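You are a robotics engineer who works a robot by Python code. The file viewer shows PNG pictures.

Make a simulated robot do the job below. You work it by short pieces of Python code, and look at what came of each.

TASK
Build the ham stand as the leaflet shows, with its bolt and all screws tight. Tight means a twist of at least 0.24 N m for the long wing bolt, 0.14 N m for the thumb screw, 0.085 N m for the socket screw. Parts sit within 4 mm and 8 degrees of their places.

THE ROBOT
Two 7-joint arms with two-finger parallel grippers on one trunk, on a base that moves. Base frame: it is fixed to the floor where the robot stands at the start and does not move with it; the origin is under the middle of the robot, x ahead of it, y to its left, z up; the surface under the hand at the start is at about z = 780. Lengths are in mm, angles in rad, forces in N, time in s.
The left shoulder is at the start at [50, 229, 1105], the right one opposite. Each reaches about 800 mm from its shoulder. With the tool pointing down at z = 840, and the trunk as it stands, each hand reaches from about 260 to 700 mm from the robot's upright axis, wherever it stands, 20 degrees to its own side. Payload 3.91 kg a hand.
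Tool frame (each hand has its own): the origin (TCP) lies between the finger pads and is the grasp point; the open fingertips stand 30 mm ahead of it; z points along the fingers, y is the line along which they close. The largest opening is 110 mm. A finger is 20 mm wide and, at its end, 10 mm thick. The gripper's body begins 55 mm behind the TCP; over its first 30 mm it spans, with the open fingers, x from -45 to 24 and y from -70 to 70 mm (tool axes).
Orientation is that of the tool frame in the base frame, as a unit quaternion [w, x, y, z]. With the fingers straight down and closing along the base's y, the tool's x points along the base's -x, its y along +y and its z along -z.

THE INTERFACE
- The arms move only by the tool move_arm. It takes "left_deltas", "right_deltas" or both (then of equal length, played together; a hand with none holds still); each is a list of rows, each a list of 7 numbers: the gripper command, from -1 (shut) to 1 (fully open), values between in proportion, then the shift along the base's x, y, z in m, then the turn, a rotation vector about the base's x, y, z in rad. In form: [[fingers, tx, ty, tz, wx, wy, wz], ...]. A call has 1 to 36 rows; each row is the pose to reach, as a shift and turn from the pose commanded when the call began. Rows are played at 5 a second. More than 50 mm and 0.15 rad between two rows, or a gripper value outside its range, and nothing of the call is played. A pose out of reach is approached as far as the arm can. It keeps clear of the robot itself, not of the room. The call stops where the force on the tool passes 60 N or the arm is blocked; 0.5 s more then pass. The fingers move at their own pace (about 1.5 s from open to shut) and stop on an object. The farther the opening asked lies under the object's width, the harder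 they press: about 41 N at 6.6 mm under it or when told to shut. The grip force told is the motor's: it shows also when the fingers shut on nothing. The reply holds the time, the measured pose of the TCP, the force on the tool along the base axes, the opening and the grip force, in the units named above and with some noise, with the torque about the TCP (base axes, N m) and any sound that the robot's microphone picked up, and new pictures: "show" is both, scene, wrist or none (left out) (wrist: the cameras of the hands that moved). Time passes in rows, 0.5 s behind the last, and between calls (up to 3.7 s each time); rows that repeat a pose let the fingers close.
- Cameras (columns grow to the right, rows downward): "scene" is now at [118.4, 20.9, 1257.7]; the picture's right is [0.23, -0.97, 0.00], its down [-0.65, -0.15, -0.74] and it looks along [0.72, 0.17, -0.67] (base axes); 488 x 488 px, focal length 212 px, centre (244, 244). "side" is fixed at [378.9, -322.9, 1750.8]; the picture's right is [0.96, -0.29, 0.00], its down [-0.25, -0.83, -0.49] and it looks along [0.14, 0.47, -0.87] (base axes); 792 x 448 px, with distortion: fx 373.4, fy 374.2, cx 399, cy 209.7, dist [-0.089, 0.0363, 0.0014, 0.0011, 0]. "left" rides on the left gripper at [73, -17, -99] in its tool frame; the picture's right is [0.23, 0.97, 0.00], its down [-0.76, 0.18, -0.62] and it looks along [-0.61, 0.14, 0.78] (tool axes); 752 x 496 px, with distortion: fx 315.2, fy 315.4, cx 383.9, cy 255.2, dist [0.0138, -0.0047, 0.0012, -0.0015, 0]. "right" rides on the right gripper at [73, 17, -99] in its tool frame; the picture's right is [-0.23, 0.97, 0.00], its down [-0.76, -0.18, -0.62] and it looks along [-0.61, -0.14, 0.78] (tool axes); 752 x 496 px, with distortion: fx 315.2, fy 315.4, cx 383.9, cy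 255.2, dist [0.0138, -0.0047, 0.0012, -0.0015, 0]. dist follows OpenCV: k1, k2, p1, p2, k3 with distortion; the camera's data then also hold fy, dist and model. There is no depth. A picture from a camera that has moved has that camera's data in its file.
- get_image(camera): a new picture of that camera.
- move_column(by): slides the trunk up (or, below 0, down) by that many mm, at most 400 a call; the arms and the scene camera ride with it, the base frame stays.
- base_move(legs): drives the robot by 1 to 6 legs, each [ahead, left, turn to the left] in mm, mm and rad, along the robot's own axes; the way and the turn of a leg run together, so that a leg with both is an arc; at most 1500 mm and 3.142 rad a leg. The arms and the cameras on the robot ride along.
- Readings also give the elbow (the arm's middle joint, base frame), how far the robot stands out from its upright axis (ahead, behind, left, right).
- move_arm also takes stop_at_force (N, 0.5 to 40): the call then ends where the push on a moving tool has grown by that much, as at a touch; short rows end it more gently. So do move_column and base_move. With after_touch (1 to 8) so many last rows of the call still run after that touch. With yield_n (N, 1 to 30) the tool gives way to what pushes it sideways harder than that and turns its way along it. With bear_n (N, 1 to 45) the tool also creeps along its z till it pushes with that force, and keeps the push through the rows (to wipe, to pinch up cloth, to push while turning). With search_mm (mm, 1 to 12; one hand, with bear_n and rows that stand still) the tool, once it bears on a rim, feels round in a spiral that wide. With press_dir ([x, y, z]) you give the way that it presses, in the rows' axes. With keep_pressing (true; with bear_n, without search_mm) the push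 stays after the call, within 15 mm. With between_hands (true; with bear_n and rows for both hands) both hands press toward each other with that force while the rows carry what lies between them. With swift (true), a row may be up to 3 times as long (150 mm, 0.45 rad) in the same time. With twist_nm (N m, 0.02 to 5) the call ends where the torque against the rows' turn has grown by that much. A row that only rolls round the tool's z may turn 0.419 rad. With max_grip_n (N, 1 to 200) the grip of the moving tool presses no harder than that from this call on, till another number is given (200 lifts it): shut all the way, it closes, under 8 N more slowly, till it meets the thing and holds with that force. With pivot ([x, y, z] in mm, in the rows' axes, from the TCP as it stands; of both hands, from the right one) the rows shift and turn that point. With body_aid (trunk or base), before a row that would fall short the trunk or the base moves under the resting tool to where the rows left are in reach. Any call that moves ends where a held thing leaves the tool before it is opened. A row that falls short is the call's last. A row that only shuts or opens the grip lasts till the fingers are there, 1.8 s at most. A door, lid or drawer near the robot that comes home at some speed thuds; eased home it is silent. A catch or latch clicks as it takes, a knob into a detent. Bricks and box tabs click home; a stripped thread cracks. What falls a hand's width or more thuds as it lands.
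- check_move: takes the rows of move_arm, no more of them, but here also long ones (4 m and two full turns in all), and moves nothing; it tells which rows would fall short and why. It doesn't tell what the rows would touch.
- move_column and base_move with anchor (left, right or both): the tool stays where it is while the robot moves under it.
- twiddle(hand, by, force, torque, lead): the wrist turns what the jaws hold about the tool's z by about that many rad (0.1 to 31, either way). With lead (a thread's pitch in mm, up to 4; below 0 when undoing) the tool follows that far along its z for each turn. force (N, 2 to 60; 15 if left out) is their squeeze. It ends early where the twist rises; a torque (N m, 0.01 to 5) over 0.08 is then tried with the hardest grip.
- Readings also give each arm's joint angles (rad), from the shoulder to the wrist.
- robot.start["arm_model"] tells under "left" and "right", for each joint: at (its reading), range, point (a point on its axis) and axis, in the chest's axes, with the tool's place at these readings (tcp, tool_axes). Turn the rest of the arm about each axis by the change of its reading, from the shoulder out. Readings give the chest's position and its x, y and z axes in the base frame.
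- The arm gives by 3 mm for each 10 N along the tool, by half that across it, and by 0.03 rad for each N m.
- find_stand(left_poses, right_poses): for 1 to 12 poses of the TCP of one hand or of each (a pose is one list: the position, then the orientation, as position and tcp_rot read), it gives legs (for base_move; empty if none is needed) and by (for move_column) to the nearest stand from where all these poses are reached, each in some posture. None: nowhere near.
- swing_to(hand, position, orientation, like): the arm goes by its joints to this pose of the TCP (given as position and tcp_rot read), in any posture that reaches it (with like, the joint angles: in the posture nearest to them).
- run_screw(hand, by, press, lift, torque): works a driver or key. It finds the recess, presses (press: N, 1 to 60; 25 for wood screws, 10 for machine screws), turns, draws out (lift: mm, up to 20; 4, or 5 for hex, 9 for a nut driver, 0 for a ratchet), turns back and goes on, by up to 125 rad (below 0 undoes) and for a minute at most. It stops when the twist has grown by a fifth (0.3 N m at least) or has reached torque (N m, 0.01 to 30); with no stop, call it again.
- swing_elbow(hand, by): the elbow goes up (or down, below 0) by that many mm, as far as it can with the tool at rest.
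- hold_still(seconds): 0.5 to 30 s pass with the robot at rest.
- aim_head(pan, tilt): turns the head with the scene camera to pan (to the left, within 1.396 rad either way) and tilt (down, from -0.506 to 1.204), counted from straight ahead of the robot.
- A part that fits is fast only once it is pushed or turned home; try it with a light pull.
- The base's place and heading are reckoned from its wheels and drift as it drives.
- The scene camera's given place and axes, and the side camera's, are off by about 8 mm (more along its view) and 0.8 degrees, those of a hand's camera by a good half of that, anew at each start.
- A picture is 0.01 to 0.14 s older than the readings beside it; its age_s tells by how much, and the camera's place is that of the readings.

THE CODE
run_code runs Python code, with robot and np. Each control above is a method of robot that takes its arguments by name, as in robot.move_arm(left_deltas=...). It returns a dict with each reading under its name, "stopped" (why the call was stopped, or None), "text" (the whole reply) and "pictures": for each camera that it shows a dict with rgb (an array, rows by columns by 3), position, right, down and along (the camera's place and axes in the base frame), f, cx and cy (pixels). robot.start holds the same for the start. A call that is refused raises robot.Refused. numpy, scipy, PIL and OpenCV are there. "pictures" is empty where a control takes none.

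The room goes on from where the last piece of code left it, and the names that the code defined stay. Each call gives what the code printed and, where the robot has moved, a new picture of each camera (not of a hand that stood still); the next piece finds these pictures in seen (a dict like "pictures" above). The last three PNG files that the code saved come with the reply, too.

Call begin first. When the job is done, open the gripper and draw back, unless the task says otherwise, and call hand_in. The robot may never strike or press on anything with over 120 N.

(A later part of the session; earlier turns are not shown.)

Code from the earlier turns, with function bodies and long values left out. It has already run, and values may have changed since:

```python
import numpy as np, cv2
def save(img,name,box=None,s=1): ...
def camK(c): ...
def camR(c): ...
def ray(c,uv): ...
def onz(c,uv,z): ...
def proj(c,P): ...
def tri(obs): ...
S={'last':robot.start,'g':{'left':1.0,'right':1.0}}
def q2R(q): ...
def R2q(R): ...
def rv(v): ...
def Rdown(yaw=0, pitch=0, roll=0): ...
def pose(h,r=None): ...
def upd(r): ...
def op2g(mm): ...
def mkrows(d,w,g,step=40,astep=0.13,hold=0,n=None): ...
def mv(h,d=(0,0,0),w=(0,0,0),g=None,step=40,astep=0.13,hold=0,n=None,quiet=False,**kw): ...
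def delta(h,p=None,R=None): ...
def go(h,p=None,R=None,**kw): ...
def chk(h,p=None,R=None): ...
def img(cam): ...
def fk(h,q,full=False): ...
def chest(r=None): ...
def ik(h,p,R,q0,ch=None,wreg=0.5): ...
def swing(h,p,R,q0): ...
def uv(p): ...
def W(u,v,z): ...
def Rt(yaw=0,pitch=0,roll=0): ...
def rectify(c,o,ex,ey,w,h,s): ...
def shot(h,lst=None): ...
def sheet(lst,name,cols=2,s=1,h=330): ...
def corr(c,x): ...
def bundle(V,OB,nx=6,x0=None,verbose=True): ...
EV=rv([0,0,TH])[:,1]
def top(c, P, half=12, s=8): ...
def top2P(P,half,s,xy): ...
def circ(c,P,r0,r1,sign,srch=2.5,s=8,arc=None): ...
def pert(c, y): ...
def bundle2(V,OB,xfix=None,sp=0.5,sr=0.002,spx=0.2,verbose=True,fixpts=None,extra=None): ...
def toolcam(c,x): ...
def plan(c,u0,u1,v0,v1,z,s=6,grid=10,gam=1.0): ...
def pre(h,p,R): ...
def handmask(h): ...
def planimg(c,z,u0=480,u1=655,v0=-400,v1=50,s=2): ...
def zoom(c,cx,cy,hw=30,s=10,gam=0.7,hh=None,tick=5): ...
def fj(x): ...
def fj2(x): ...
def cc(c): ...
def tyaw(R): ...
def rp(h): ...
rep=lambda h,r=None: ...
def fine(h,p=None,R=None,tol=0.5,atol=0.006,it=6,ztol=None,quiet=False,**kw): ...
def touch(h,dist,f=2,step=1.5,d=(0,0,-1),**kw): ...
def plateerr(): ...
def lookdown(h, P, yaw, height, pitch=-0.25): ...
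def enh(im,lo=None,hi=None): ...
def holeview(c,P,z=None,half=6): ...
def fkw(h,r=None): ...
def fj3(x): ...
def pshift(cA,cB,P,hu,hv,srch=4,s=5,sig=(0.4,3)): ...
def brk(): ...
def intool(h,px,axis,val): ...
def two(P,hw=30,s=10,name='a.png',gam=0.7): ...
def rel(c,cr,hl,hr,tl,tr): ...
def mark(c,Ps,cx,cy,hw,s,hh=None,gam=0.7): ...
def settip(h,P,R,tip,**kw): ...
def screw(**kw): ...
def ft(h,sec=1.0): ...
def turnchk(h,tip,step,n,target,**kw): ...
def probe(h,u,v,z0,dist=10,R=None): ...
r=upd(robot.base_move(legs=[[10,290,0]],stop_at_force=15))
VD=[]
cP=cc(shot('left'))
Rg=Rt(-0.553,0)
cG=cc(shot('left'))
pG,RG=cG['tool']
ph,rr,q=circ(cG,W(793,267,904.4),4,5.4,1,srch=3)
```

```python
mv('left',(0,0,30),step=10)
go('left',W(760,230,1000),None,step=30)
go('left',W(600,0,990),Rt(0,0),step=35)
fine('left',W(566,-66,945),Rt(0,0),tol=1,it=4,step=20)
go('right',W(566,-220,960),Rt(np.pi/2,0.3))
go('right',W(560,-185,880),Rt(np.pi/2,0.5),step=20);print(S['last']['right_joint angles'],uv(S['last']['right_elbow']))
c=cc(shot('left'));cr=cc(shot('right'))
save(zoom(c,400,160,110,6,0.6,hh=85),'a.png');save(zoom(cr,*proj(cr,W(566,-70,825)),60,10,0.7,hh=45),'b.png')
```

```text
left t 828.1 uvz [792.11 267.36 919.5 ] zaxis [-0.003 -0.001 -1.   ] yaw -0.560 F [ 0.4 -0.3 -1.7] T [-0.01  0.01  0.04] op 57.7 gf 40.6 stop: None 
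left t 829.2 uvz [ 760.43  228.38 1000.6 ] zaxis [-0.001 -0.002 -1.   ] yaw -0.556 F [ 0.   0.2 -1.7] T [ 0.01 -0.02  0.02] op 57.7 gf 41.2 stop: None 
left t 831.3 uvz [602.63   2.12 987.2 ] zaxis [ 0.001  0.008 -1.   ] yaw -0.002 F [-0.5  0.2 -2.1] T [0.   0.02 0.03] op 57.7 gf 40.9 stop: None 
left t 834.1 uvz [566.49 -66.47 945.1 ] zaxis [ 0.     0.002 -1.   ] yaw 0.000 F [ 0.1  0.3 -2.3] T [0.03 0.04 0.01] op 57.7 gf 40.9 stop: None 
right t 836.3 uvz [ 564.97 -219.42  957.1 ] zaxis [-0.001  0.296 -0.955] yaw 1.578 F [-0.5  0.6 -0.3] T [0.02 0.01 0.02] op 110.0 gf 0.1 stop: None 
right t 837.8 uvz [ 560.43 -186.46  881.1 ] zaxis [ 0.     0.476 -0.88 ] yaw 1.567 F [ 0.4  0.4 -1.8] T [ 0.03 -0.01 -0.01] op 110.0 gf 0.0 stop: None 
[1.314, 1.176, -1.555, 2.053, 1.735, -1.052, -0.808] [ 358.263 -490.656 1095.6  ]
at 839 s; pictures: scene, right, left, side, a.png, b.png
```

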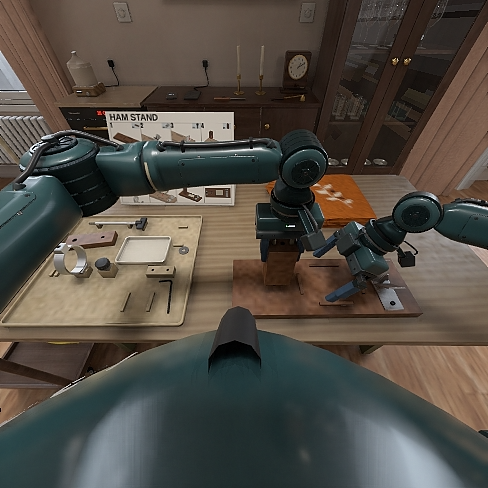

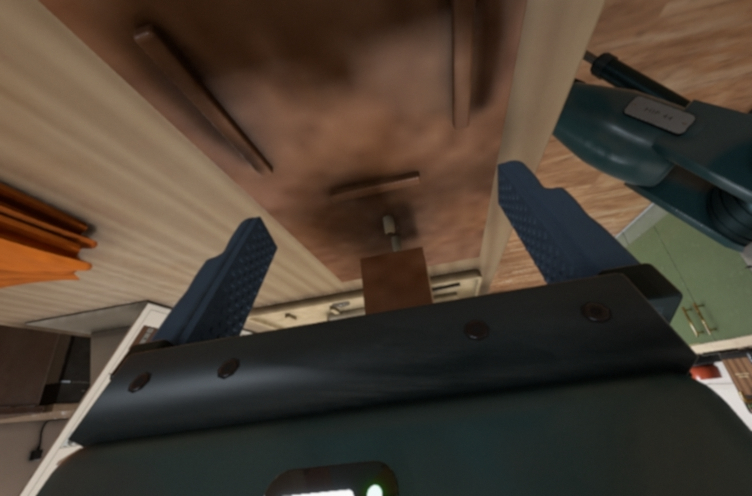

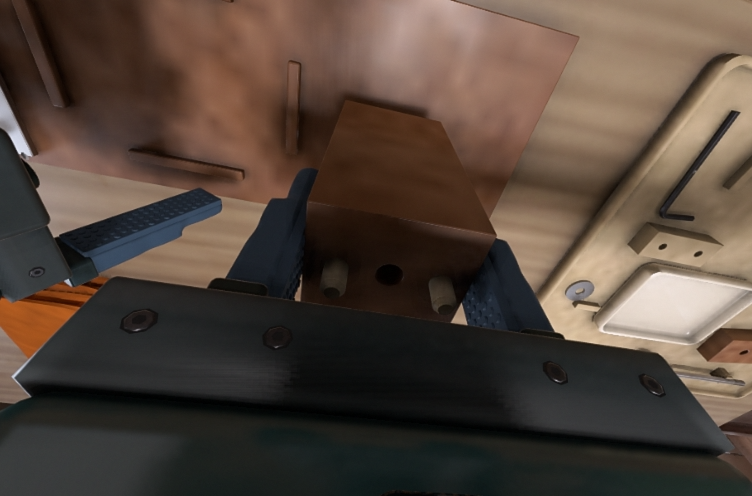

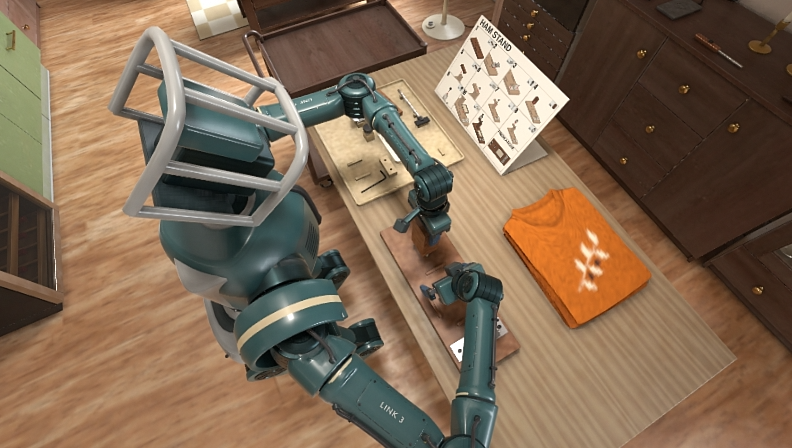

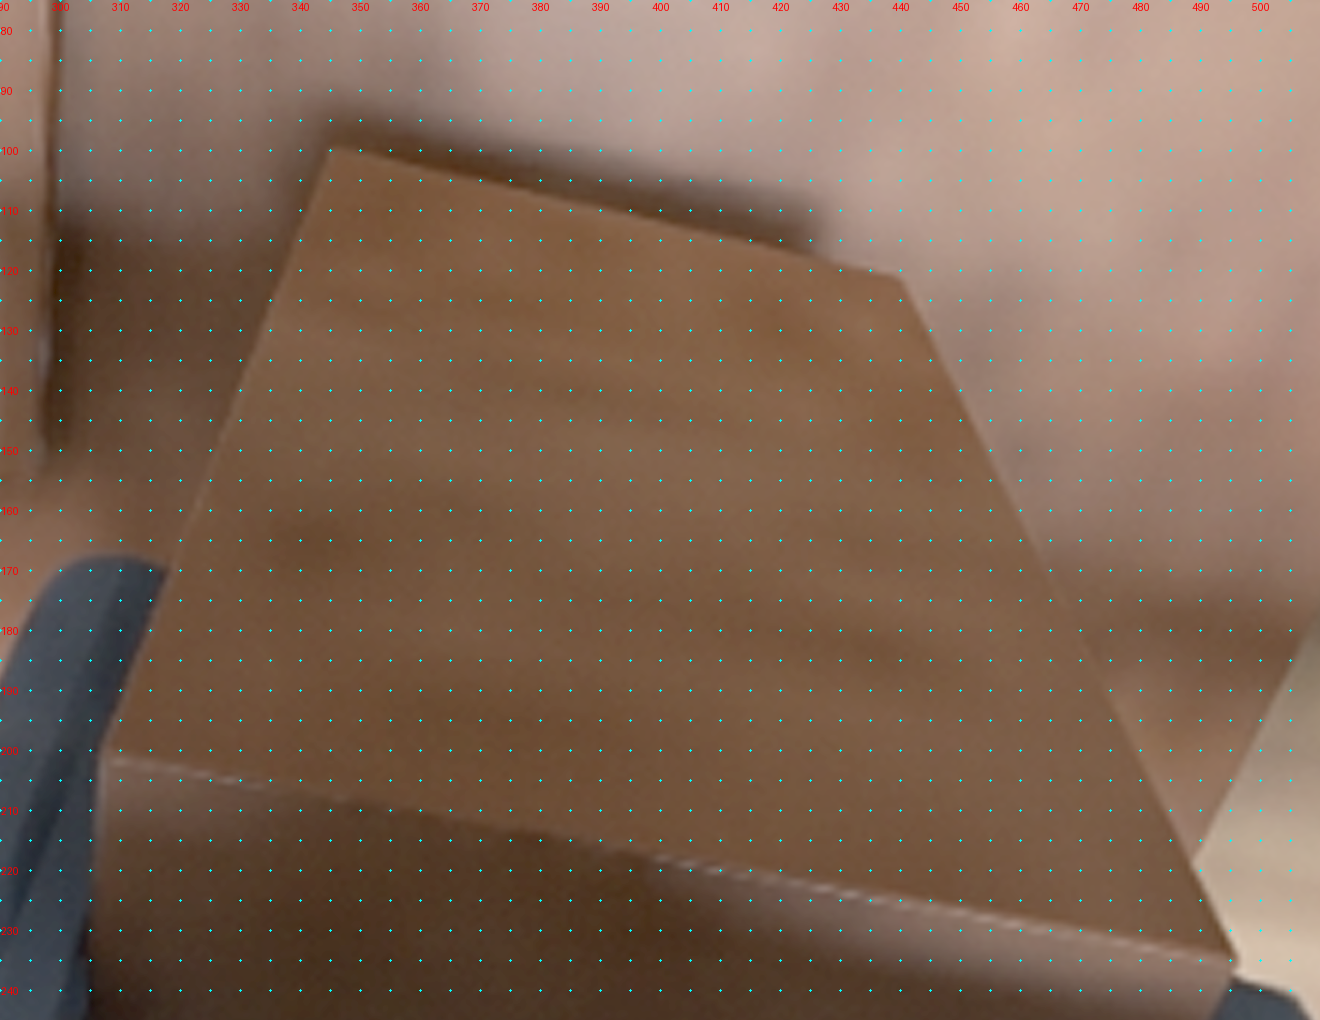

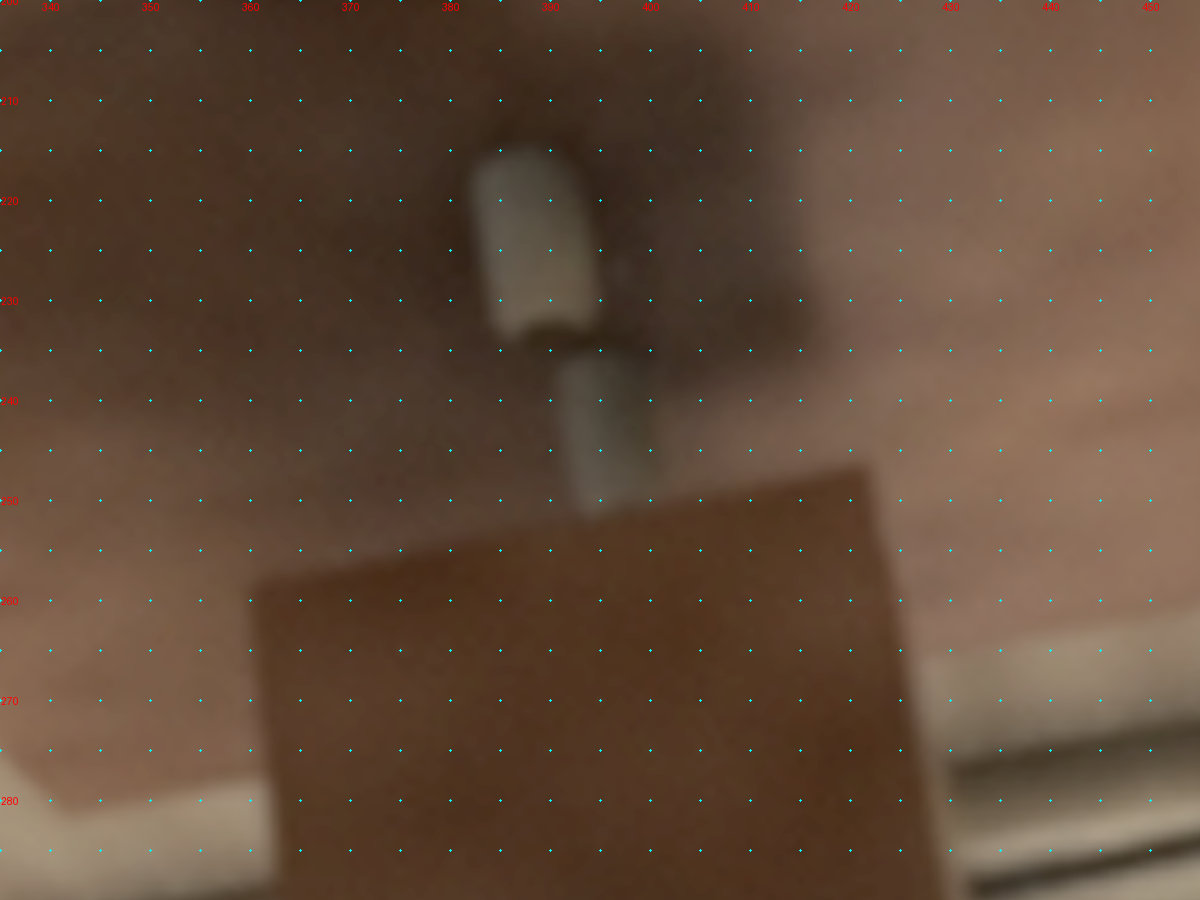

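```python
for z in(100,102,104): a,b=intool('left',(345,99.3),2,z),intool('left',(440.3,121.3),2,z);print(z,a,b,b[1]-a[1])
for z in(-17,-16,-15): a,b=intool('left',(307,201.3),2,z),intool('left',(496,235.3),2,z);print(z,a,b,b[1]-a[1])
ref=VD[1];hb=circ(ref,W(567,-65.5,807.4),4,5,1)[0];print('ref hole',uv(hb))
sh,q=pshift(ref,c,W(567,-133,811),36,8);print('ridge shift',sh,q)
def onplane(c,px,n,P0):
    o,v=ray(c,px);return o+v*((np.array(P0)-o)@n)/(v@n)
for px in[(360,258.7),(421.8,246.5)]: print('R corner',uv(onplane(cr,px,EV,W(0,-66.5-29,0))))
for px in[(390.2,233.5),(387.3,217.5)]: print('R dowel',uv(onplane(cr,px,EV,W(0,-84,0))))
for px in[(395.2,238)]: print('R dowel2',uv(onplane(cr,px,EV,W(0,-47.4,0))))
```

```text
100 [ 24.369 -29.403 100.   ] [ 24.606  27.73  100.   ] 57.13326720212736
102 [ 23.902 -29.518 102.   ] [ 24.141  28.196 102.   ] 57.71368680273342
104 [ 23.435 -29.633 104.   ] [ 23.676  28.662 104.   ] 58.294106403339484
-17 [ 23.044 -29.55  -17.   ] [ 23.448  28.17  -17.   ] 57.72011385483756
-16 [ 22.451 -29.693 -16.   ] [ 22.86  28.75 -16.  ] 58.44280010782106
-15 [ 21.859 -29.836 -15.   ] [ 22.273  29.329 -15.   ] 59.165486360804564
ref hole [566.934 -64.646 807.4  ]
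ridge shift [ 1.572 -0.028] 0.4
R corner [589.476 -95.5   842.536]
R corner [544.11  -95.5   842.195]
R dowel [566.527 -84.    821.135]
R dowel [567.071 -84.    806.589]
R dowel2 [567.141 -47.4   807.407]
at 839 s; pictures: none, as the robot has not moved
```

```python
FOOT=np.array([1.2,-0.65,102.])
mv('left',W(0,1.8,-17),step=8,hold=2)
c=cc(shot('left'));cr=cc(shot('right'))
p,R=c['tool'];print('foot',uv(p+R@FOOT))
save(np.hstack([plan(k,525,605,-150,-115,812,9) for k in(VD[0],VD[1],VD[2],c)]),'a.png')
save(zoom(cr,*proj(cr,W(566,-80,822)),50,10,0.7,hh=35),'b.png')
```

```text
left t 839.8 uvz [566.16 -64.06 929.  ] zaxis [ 0.     0.002 -1.   ] yaw 0.000 F [ 0.4 -0.3 -2.2] T [0.   0.02 0.  ] op 57.7 gf 40.9 stop: None 
foot [565.    -64.405 827.099]
at 841 s; pictures: scene, left, side, a.png, b.png
```

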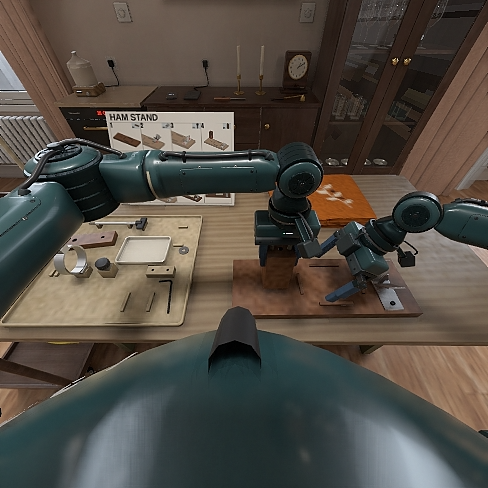

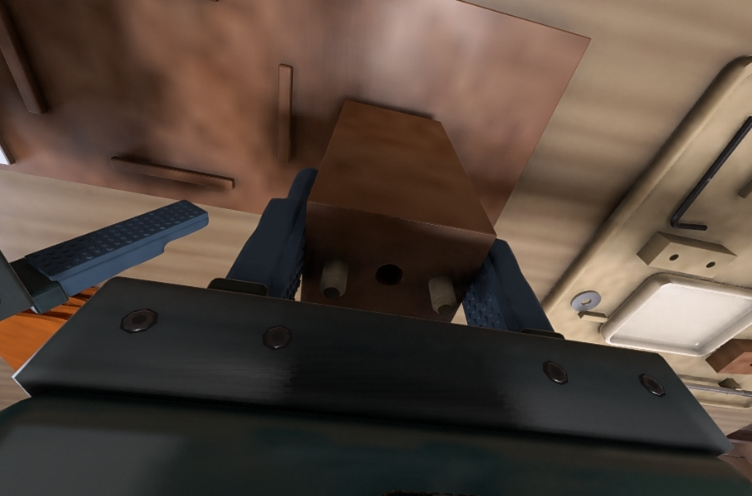

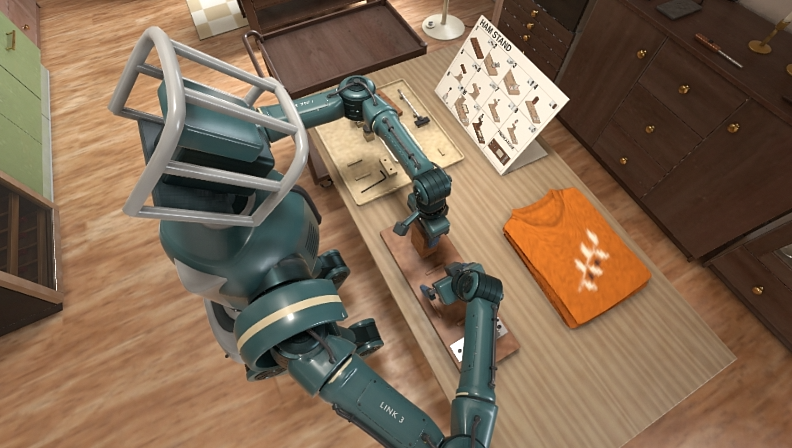

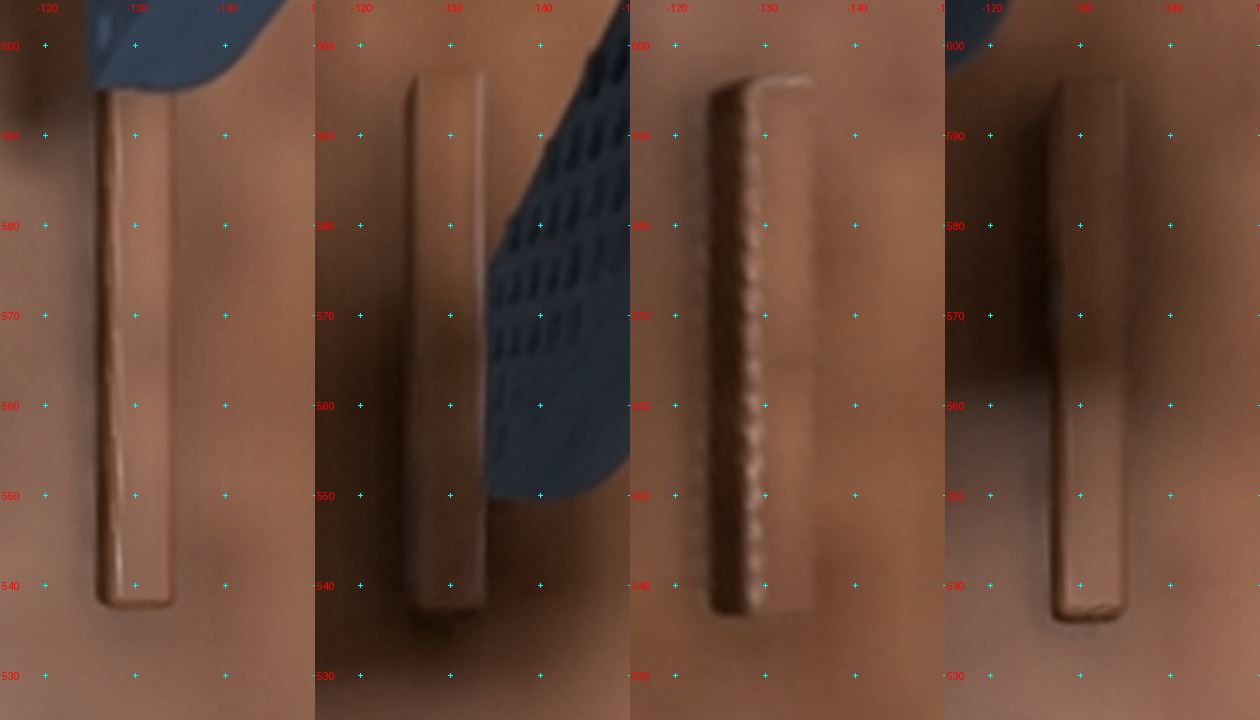

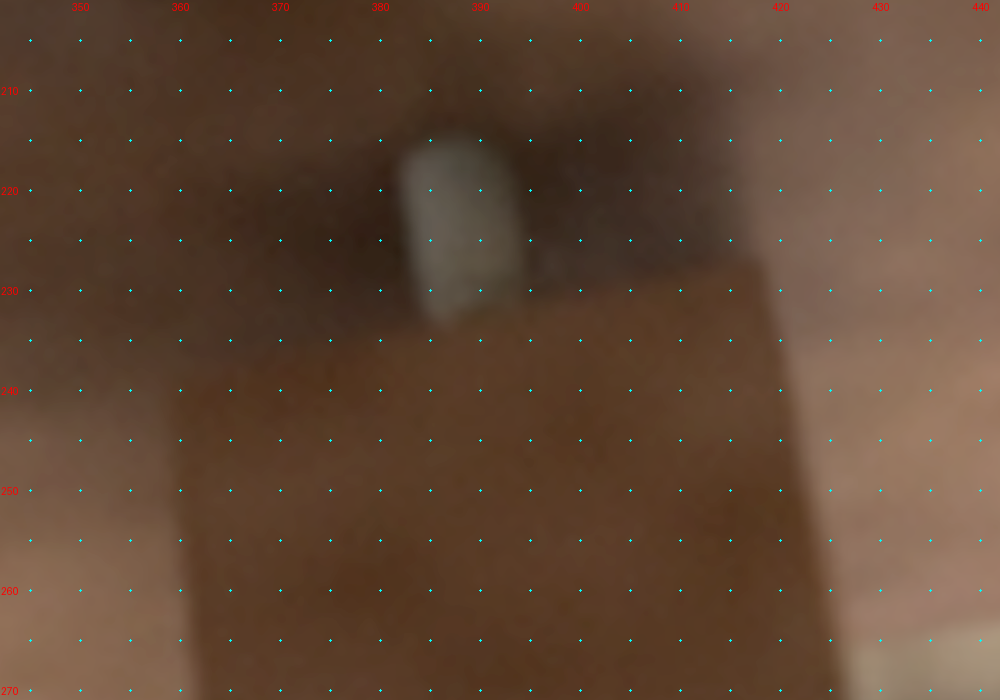

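```python
print([uv(onplane(cr,px,EV,W(0,-64.4-29,0))) for px in[(358.2,240.3),(418.2,226.7)]])
p,R=pose('left');fine('left',p+W(0.5,-1.8,-2),Rt(0,0),tol=0.5,it=5)
touch('left',20,4,0.8)
cr=cc(shot('right'));save(zoom(cr,*proj(cr,W(566,-80,822)),50,10,0.7,hh=35),'b.png');rp('left')
```

```text
[array([590.074, -93.4  , 826.525]), array([544.161, -93.4  , 825.163])]
left t 843.8 uvz [567.27 -65.1  927.  ] zaxis [-0.002  0.002 -1.   ] yaw 0.002 F [ 0.   0.2 -1.7] T [ 0.02 -0.    0.01] op 57.7 gf 41.1 stop: None 
left t 846.1 uvz [566.67 -65.08 921.9 ] zaxis [-0.002  0.    -1.   ] yaw 0.000 F [-0.2 -0.7 -1.9] T [-0.03  0.05 -0.02] op 57.7 gf 40.8 stop: stopped in row 9 (left hand): the force on the tool changed by as much as was asked; the commanded pose now lies on the row's line, as far along as the tool got 
left t 846.6 uvz [566.67 -65.08 922.  ] zaxis [-0.002  0.002 -1.   ] yaw 0.002 F [-0.1  0.4 -1.9] T [0.01 0.06 0.02] op 57.7 gf 40.6 stop: None
at 847 s; pictures: scene, left, side, b.png
```

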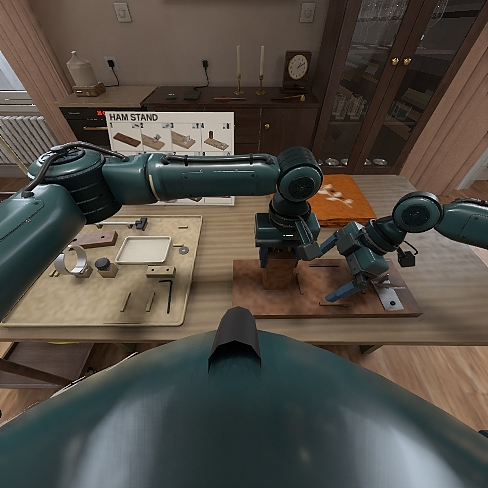

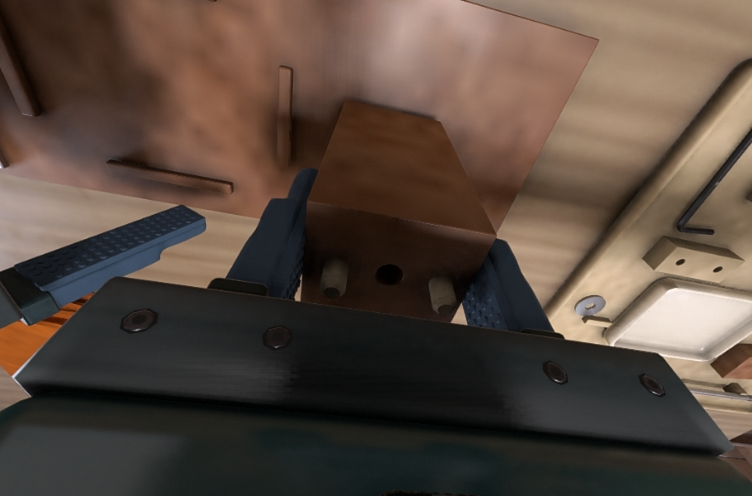

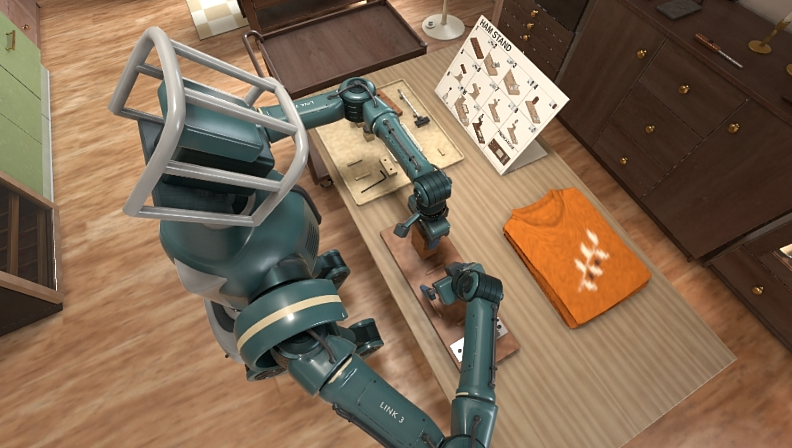

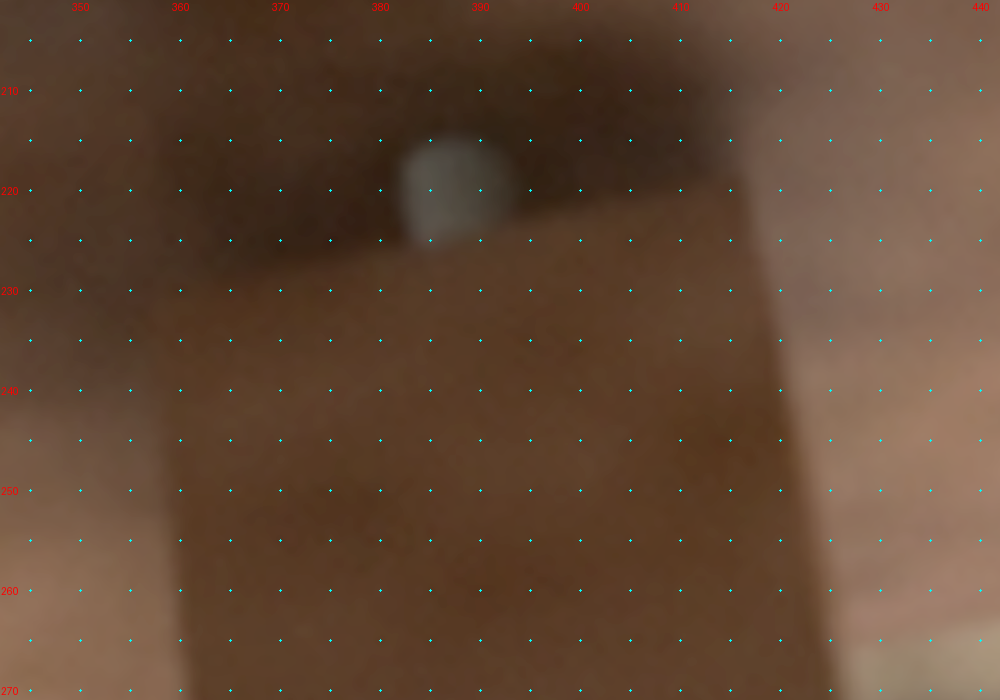

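```python
def tail(r): t=r['text'];print(t[t.index('head pan'):])
r=mv('left',hold=5,bear_n=15,search_mm=3);tail(r)
cr=cc(shot('right'));save(zoom(cr,*proj(cr,W(566,-80,815)),50,10,0.6,hh=35),'b.png');rp('left')
```

```text
left t 864.3 uvz [566.58 -67.   910.7 ] zaxis [-0.    -0.002 -1.   ] yaw -0.028 F [-2.5 -0.5  5.9] T [0.1  0.09 0.16] op 57.7 gf 41.1 stop: None 
head pan, tilt: [-0.002, 0.85]
left t 864.8 uvz [566.49 -66.98 910.7 ] zaxis [-0.    -0.002 -1.   ] yaw -0.028 F [-2.4  0.7  6.2] T [0.12 0.05 0.18] op 57.7 gf 41.2 stop: None
at 865 s; pictures: scene, left, side, b.png
```

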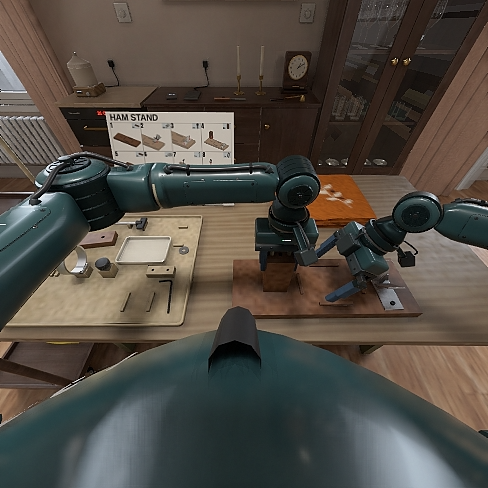

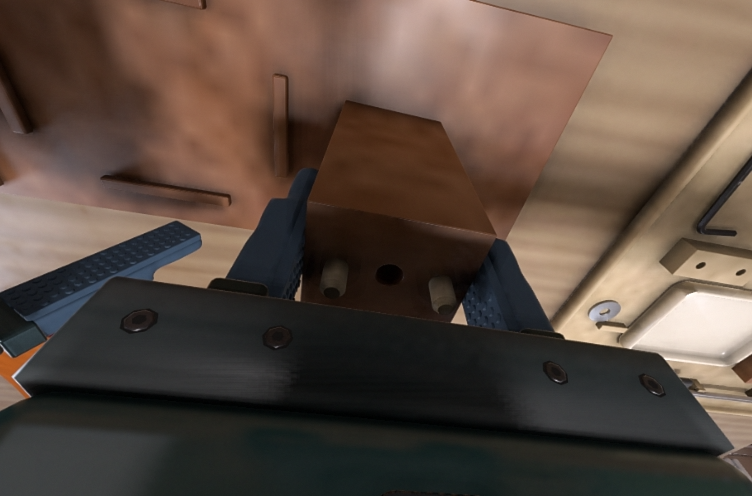

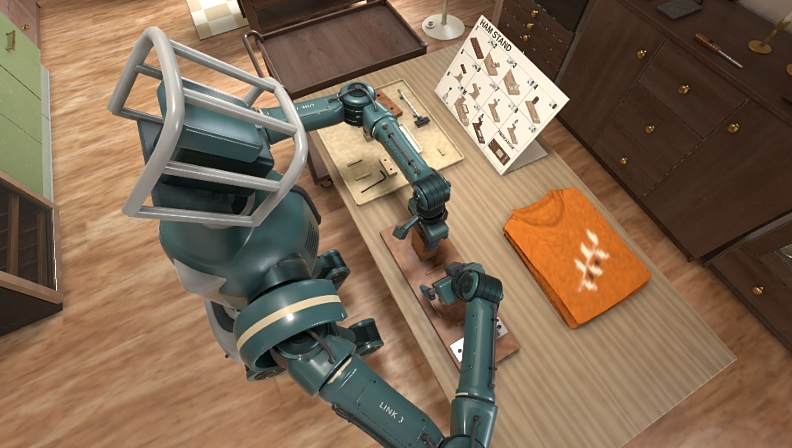

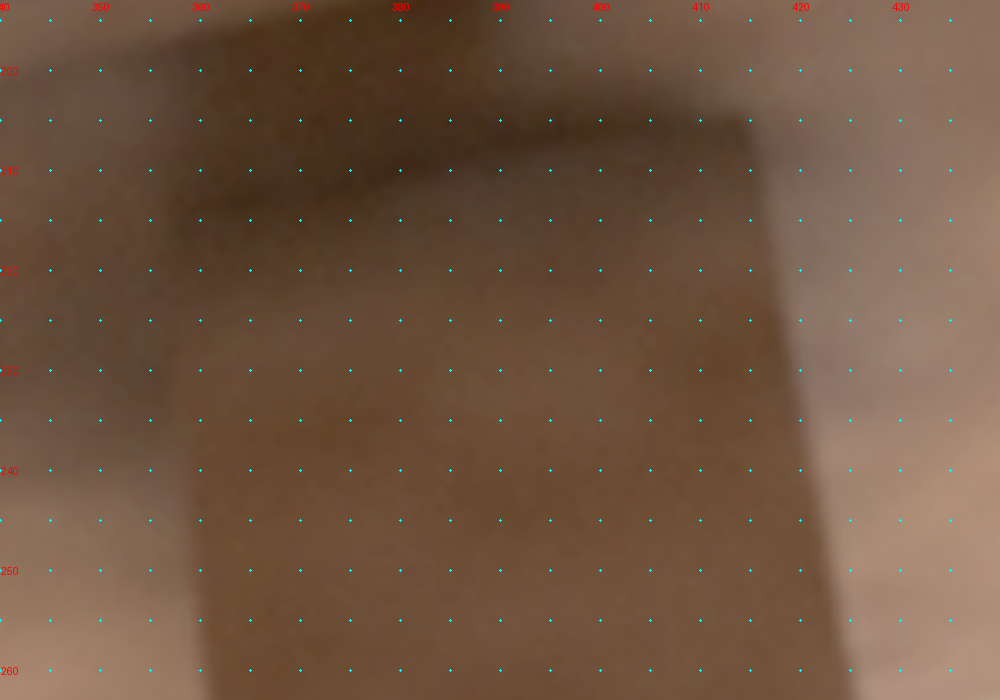

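```python
r=mv('left',hold=6,bear_n=28);tail(r)
mv('left',g=op2g(78),hold=1)
mv('left',(0,0,70),step=20)
go('right',W(560,-260,980),Rt(np.pi/2,0.3))
go('right',W(560,-380,1020),Rt(0.6,0))
go('left',W(590,-55,985),Rt(0,-0.1),g=1)
c=cc(shot('left'))
save(plan(c,470,660,-240,60,807.4,4),'a.png');save(plan(c,530,605,-105,-25,926.4,9),'b.png')
```

```text
left t 866.4 uvz [566.47 -67.08 910.6 ] zaxis [ 0.  0. -1.] yaw -0.022 F [-2.8  4.4 26.1] T [ 0.19  0.18 -0.17] op 57.7 gf 41.2 stop: None 
head pan, tilt: [-0.002, 0.85]
left t 868.2 uvz [567.   -66.98 911.  ] zaxis [-0.004 -0.002 -1.   ] yaw -0.022 F [-0.6 -0.1 -0.7] T [ 0.01 -0.01  0.05] op 77.6 gf 0.0 stop: None 
left t 869.4 uvz [566.49 -65.45 967.6 ] zaxis [-0.006 -0.001 -1.   ] yaw -0.012 F [-0.2 -0.3 -0.2] T [ 0.02  0.03 -0.01] op 77.6 gf 0.1 stop: None 
right t 870.9 uvz [ 562.18 -259.87  979.  ] zaxis [ 0.003  0.293 -0.956] yaw 1.571 F [ 0.2 -0.1 -0.3] T [-0.    0.03  0.01] op 110.0 gf 0.0 stop: None 
right t 872.9 uvz [ 557.   -381.05 1019.9 ] zaxis [ 0.003  0.005 -1.   ] yaw 0.597 F [ 0.1  0.1 -0.9] T [ 0.02  0.01 -0.02] op 110.0 gf 0.0 stop: None 
left t 873.8 uvz [590.35 -54.47 985.9 ] zaxis [-0.09  -0.001 -0.996] yaw -0.001 F [-0.2 -0.1  0.1] T [-0.01  0.02 -0.04] op 109.4 gf 0.1 stop: None
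at 874 s; pictures: scene, right, left, side, a.png, b.png
```

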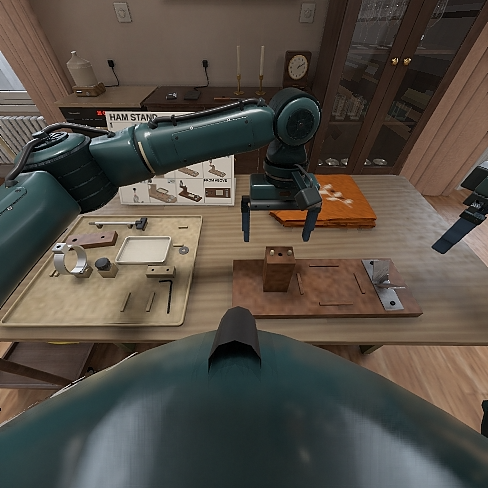

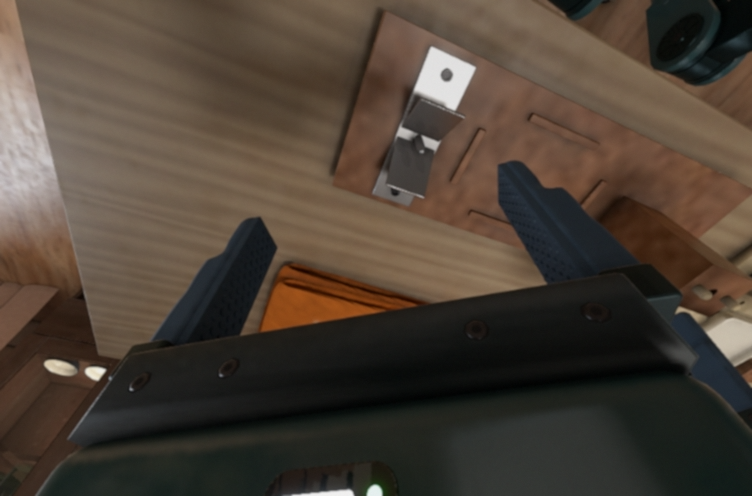

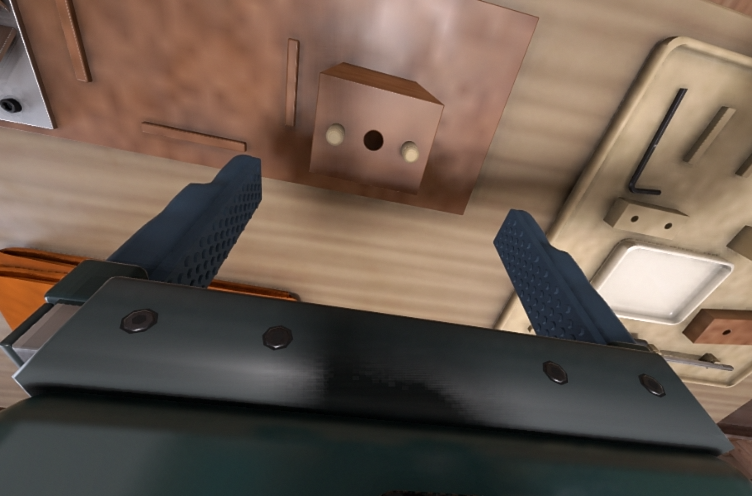

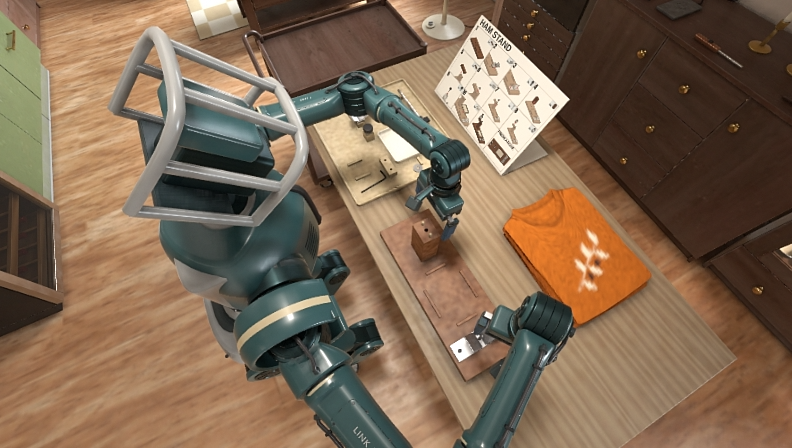

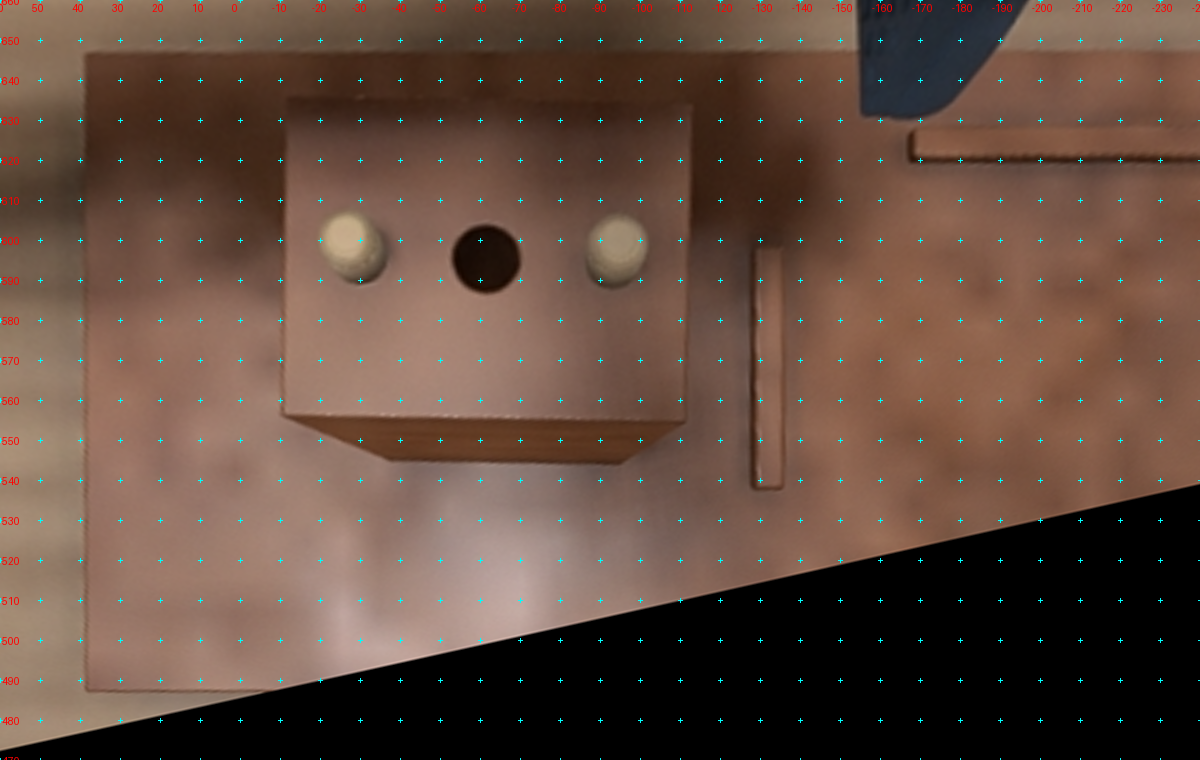

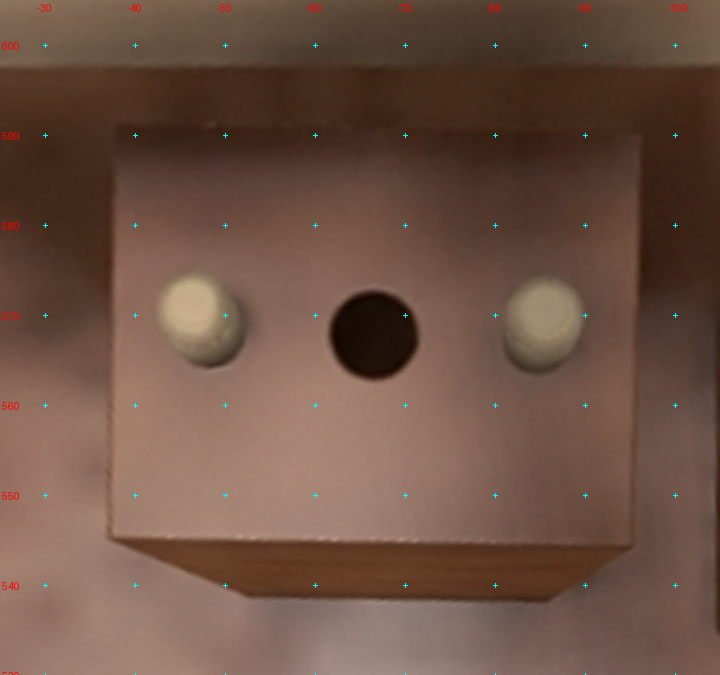

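```python
POSTV=c
Ra=Rt(-np.pi/2+0.152,0)
go('left',W(640,150,1030),Rt(-0.7,0))
go('left',W(733,445,990),Ra,g=op2g(62));print(S['last']['left_joint angles'])
go('left',W(735,470,900),Ra,step=20)
c=cc(shot('left'))
aS=circ(c,W(735,440,807.5),4,5.2,1,srch=4);aB=circ(c,W(723,518,807.5),5.8,7,1,srch=4);print(uv(aS[0]),aS[1:],uv(aB[0]),aB[1:])
d=uv(aB[0]-aS[0]);print(np.arctan2(-d[0],d[1]),np.linalg.norm(d))
save(plan(c,670,820,390,560,807.5,6),'a.png')
```

```text
left t 876.0 uvz [ 640.39  147.62 1030.4 ] zaxis [-0.002  0.005 -1.   ] yaw -0.705 F [ 0.3 -0.9  0.6] T [-0.01 -0.02 -0.01] op 109.4 gf 0.1 stop: None 
left t 878.1 uvz [735.94 447.31 990.5 ] zaxis [-0.006  0.    -1.   ] yaw -1.415 F [-1.1  0.2 -0.1] T [ 0.01 -0.01 -0.01] op 62.4 gf 0.0 stop: None 
[1.539, 0.911, -1.342, 1.072, 1.457, -1.747, -1.253]
left t 879.6 uvz [733.74 470.2  898.3 ] zaxis [ 0.004 -0.002 -1.   ] yaw -1.415 F [0.5 0.8 0.5] T [ 0.01 -0.   -0.03] op 62.4 gf 0.2 stop: None 
[737.485 438.513 807.5  ] (np.float64(4.779107756063588), np.float64(2.988843601352749)) [725.879 516.567 807.5  ] (np.float64(6.474491485685705), np.float64(1.9415916058236102))
0.14762034161786844 78.9128258047378
at 880 s; pictures: scene, left, side, a.png
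```

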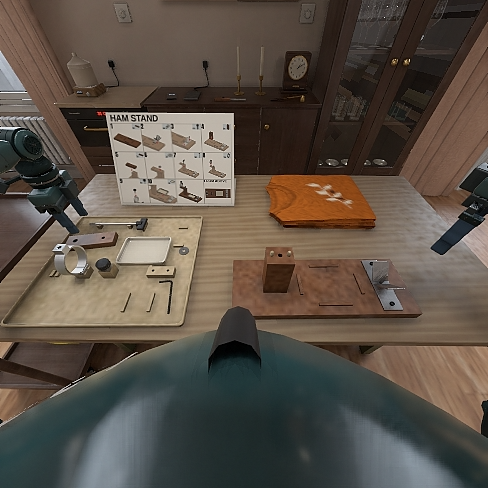

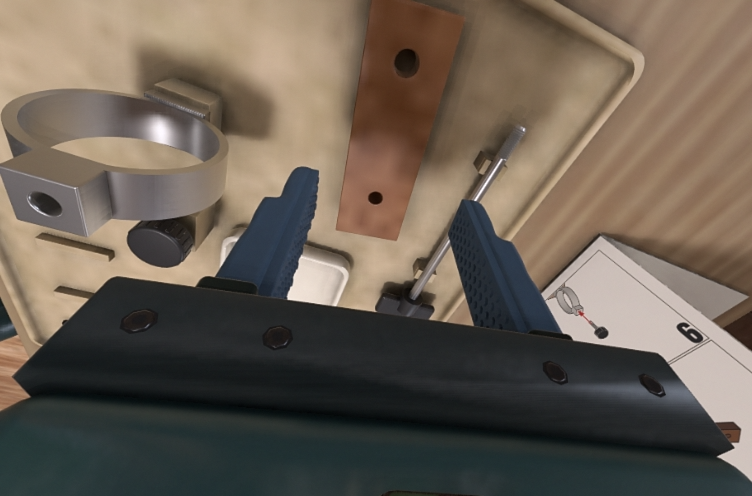

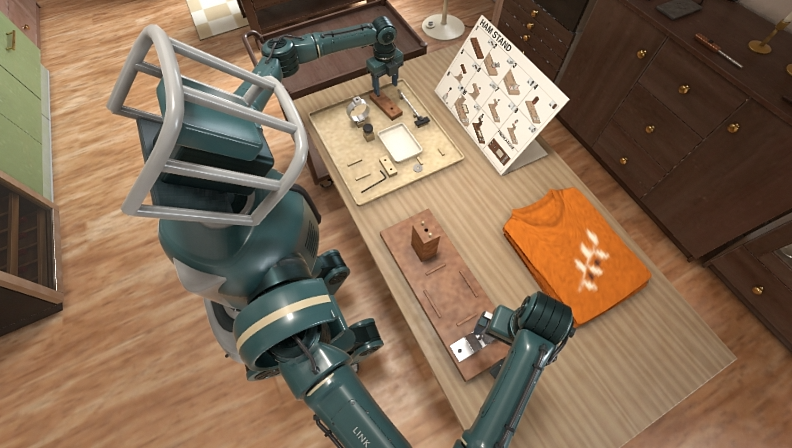

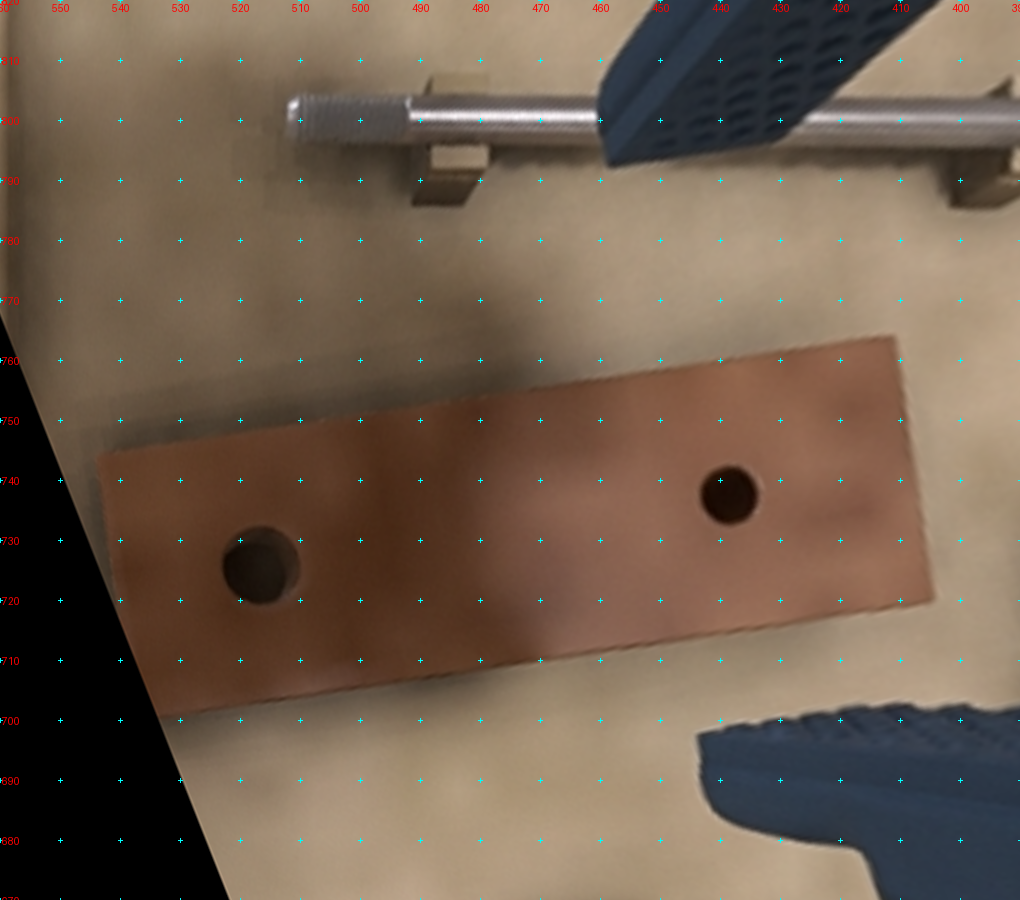

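```python
Ra=Rt(-np.pi/2+0.148,0)
go('left',W(736.8,443.5,850),Ra,step=12,stop_at_force=4)
go('left',W(736.8,443.5,826),Ra,step=6,stop_at_force=4)
fine('left',W(736.8,443.5,821),Ra,tol=0.8,atol=0.005,it=5)
mv('left',g=-1,hold=2)
cG=cc(shot('left'));pG,RG=cG['tool']
mv('left',(0,0,25),step=8,hold=1)
c=cc(shot('left'))
save(np.hstack([zoom(cG,410,140,75,4,0.7,hh=135),zoom(c,410,140,75,4,0.7,hh=135)]),'a.png')
```

```text
left t 882.7 uvz [734.45 441.49 850.4 ] zaxis [ 0.001 -0.001 -1.   ] yaw -1.425 F [-0.1  0.6  0. ] T [-0.01  0.   -0.02] op 62.4 gf 0.0 stop: None 
left t 884.1 uvz [739.44 444.46 824.1 ] zaxis [ 0.001 -0.001 -1.   ] yaw -1.425 F [ 0.7  0.3 -0.1] T [ 0.03 -0.03  0.03] op 62.4 gf 0.1 stop: None 
left t 885.8 uvz [736.22 443.68 822.2 ] zaxis [-0.001 -0.001 -1.   ] yaw -1.420 F [ 0.2 -0.6  0.1] T [-0.01  0.01  0.02] op 62.4 gf 0.0 stop: None 
left t 887.1 uvz [735.91 443.13 821.7 ] zaxis [-0.003  0.    -1.   ] yaw -1.423 F [ 0.3 -0.1 -0.2] T [ 0.01 -0.   -0.02] op 45.8 gf 40.7 stop: None 
left t 888.8 uvz [737.48 444.34 847.8 ] zaxis [-0.001 -0.001 -1.   ] yaw -1.423 F [-0.4  0.2  0.1] T [ 0.01 -0.02  0.01] op 45.8 gf 41.7 stop: None
at 889 s; pictures: scene, left, side, a.png
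```

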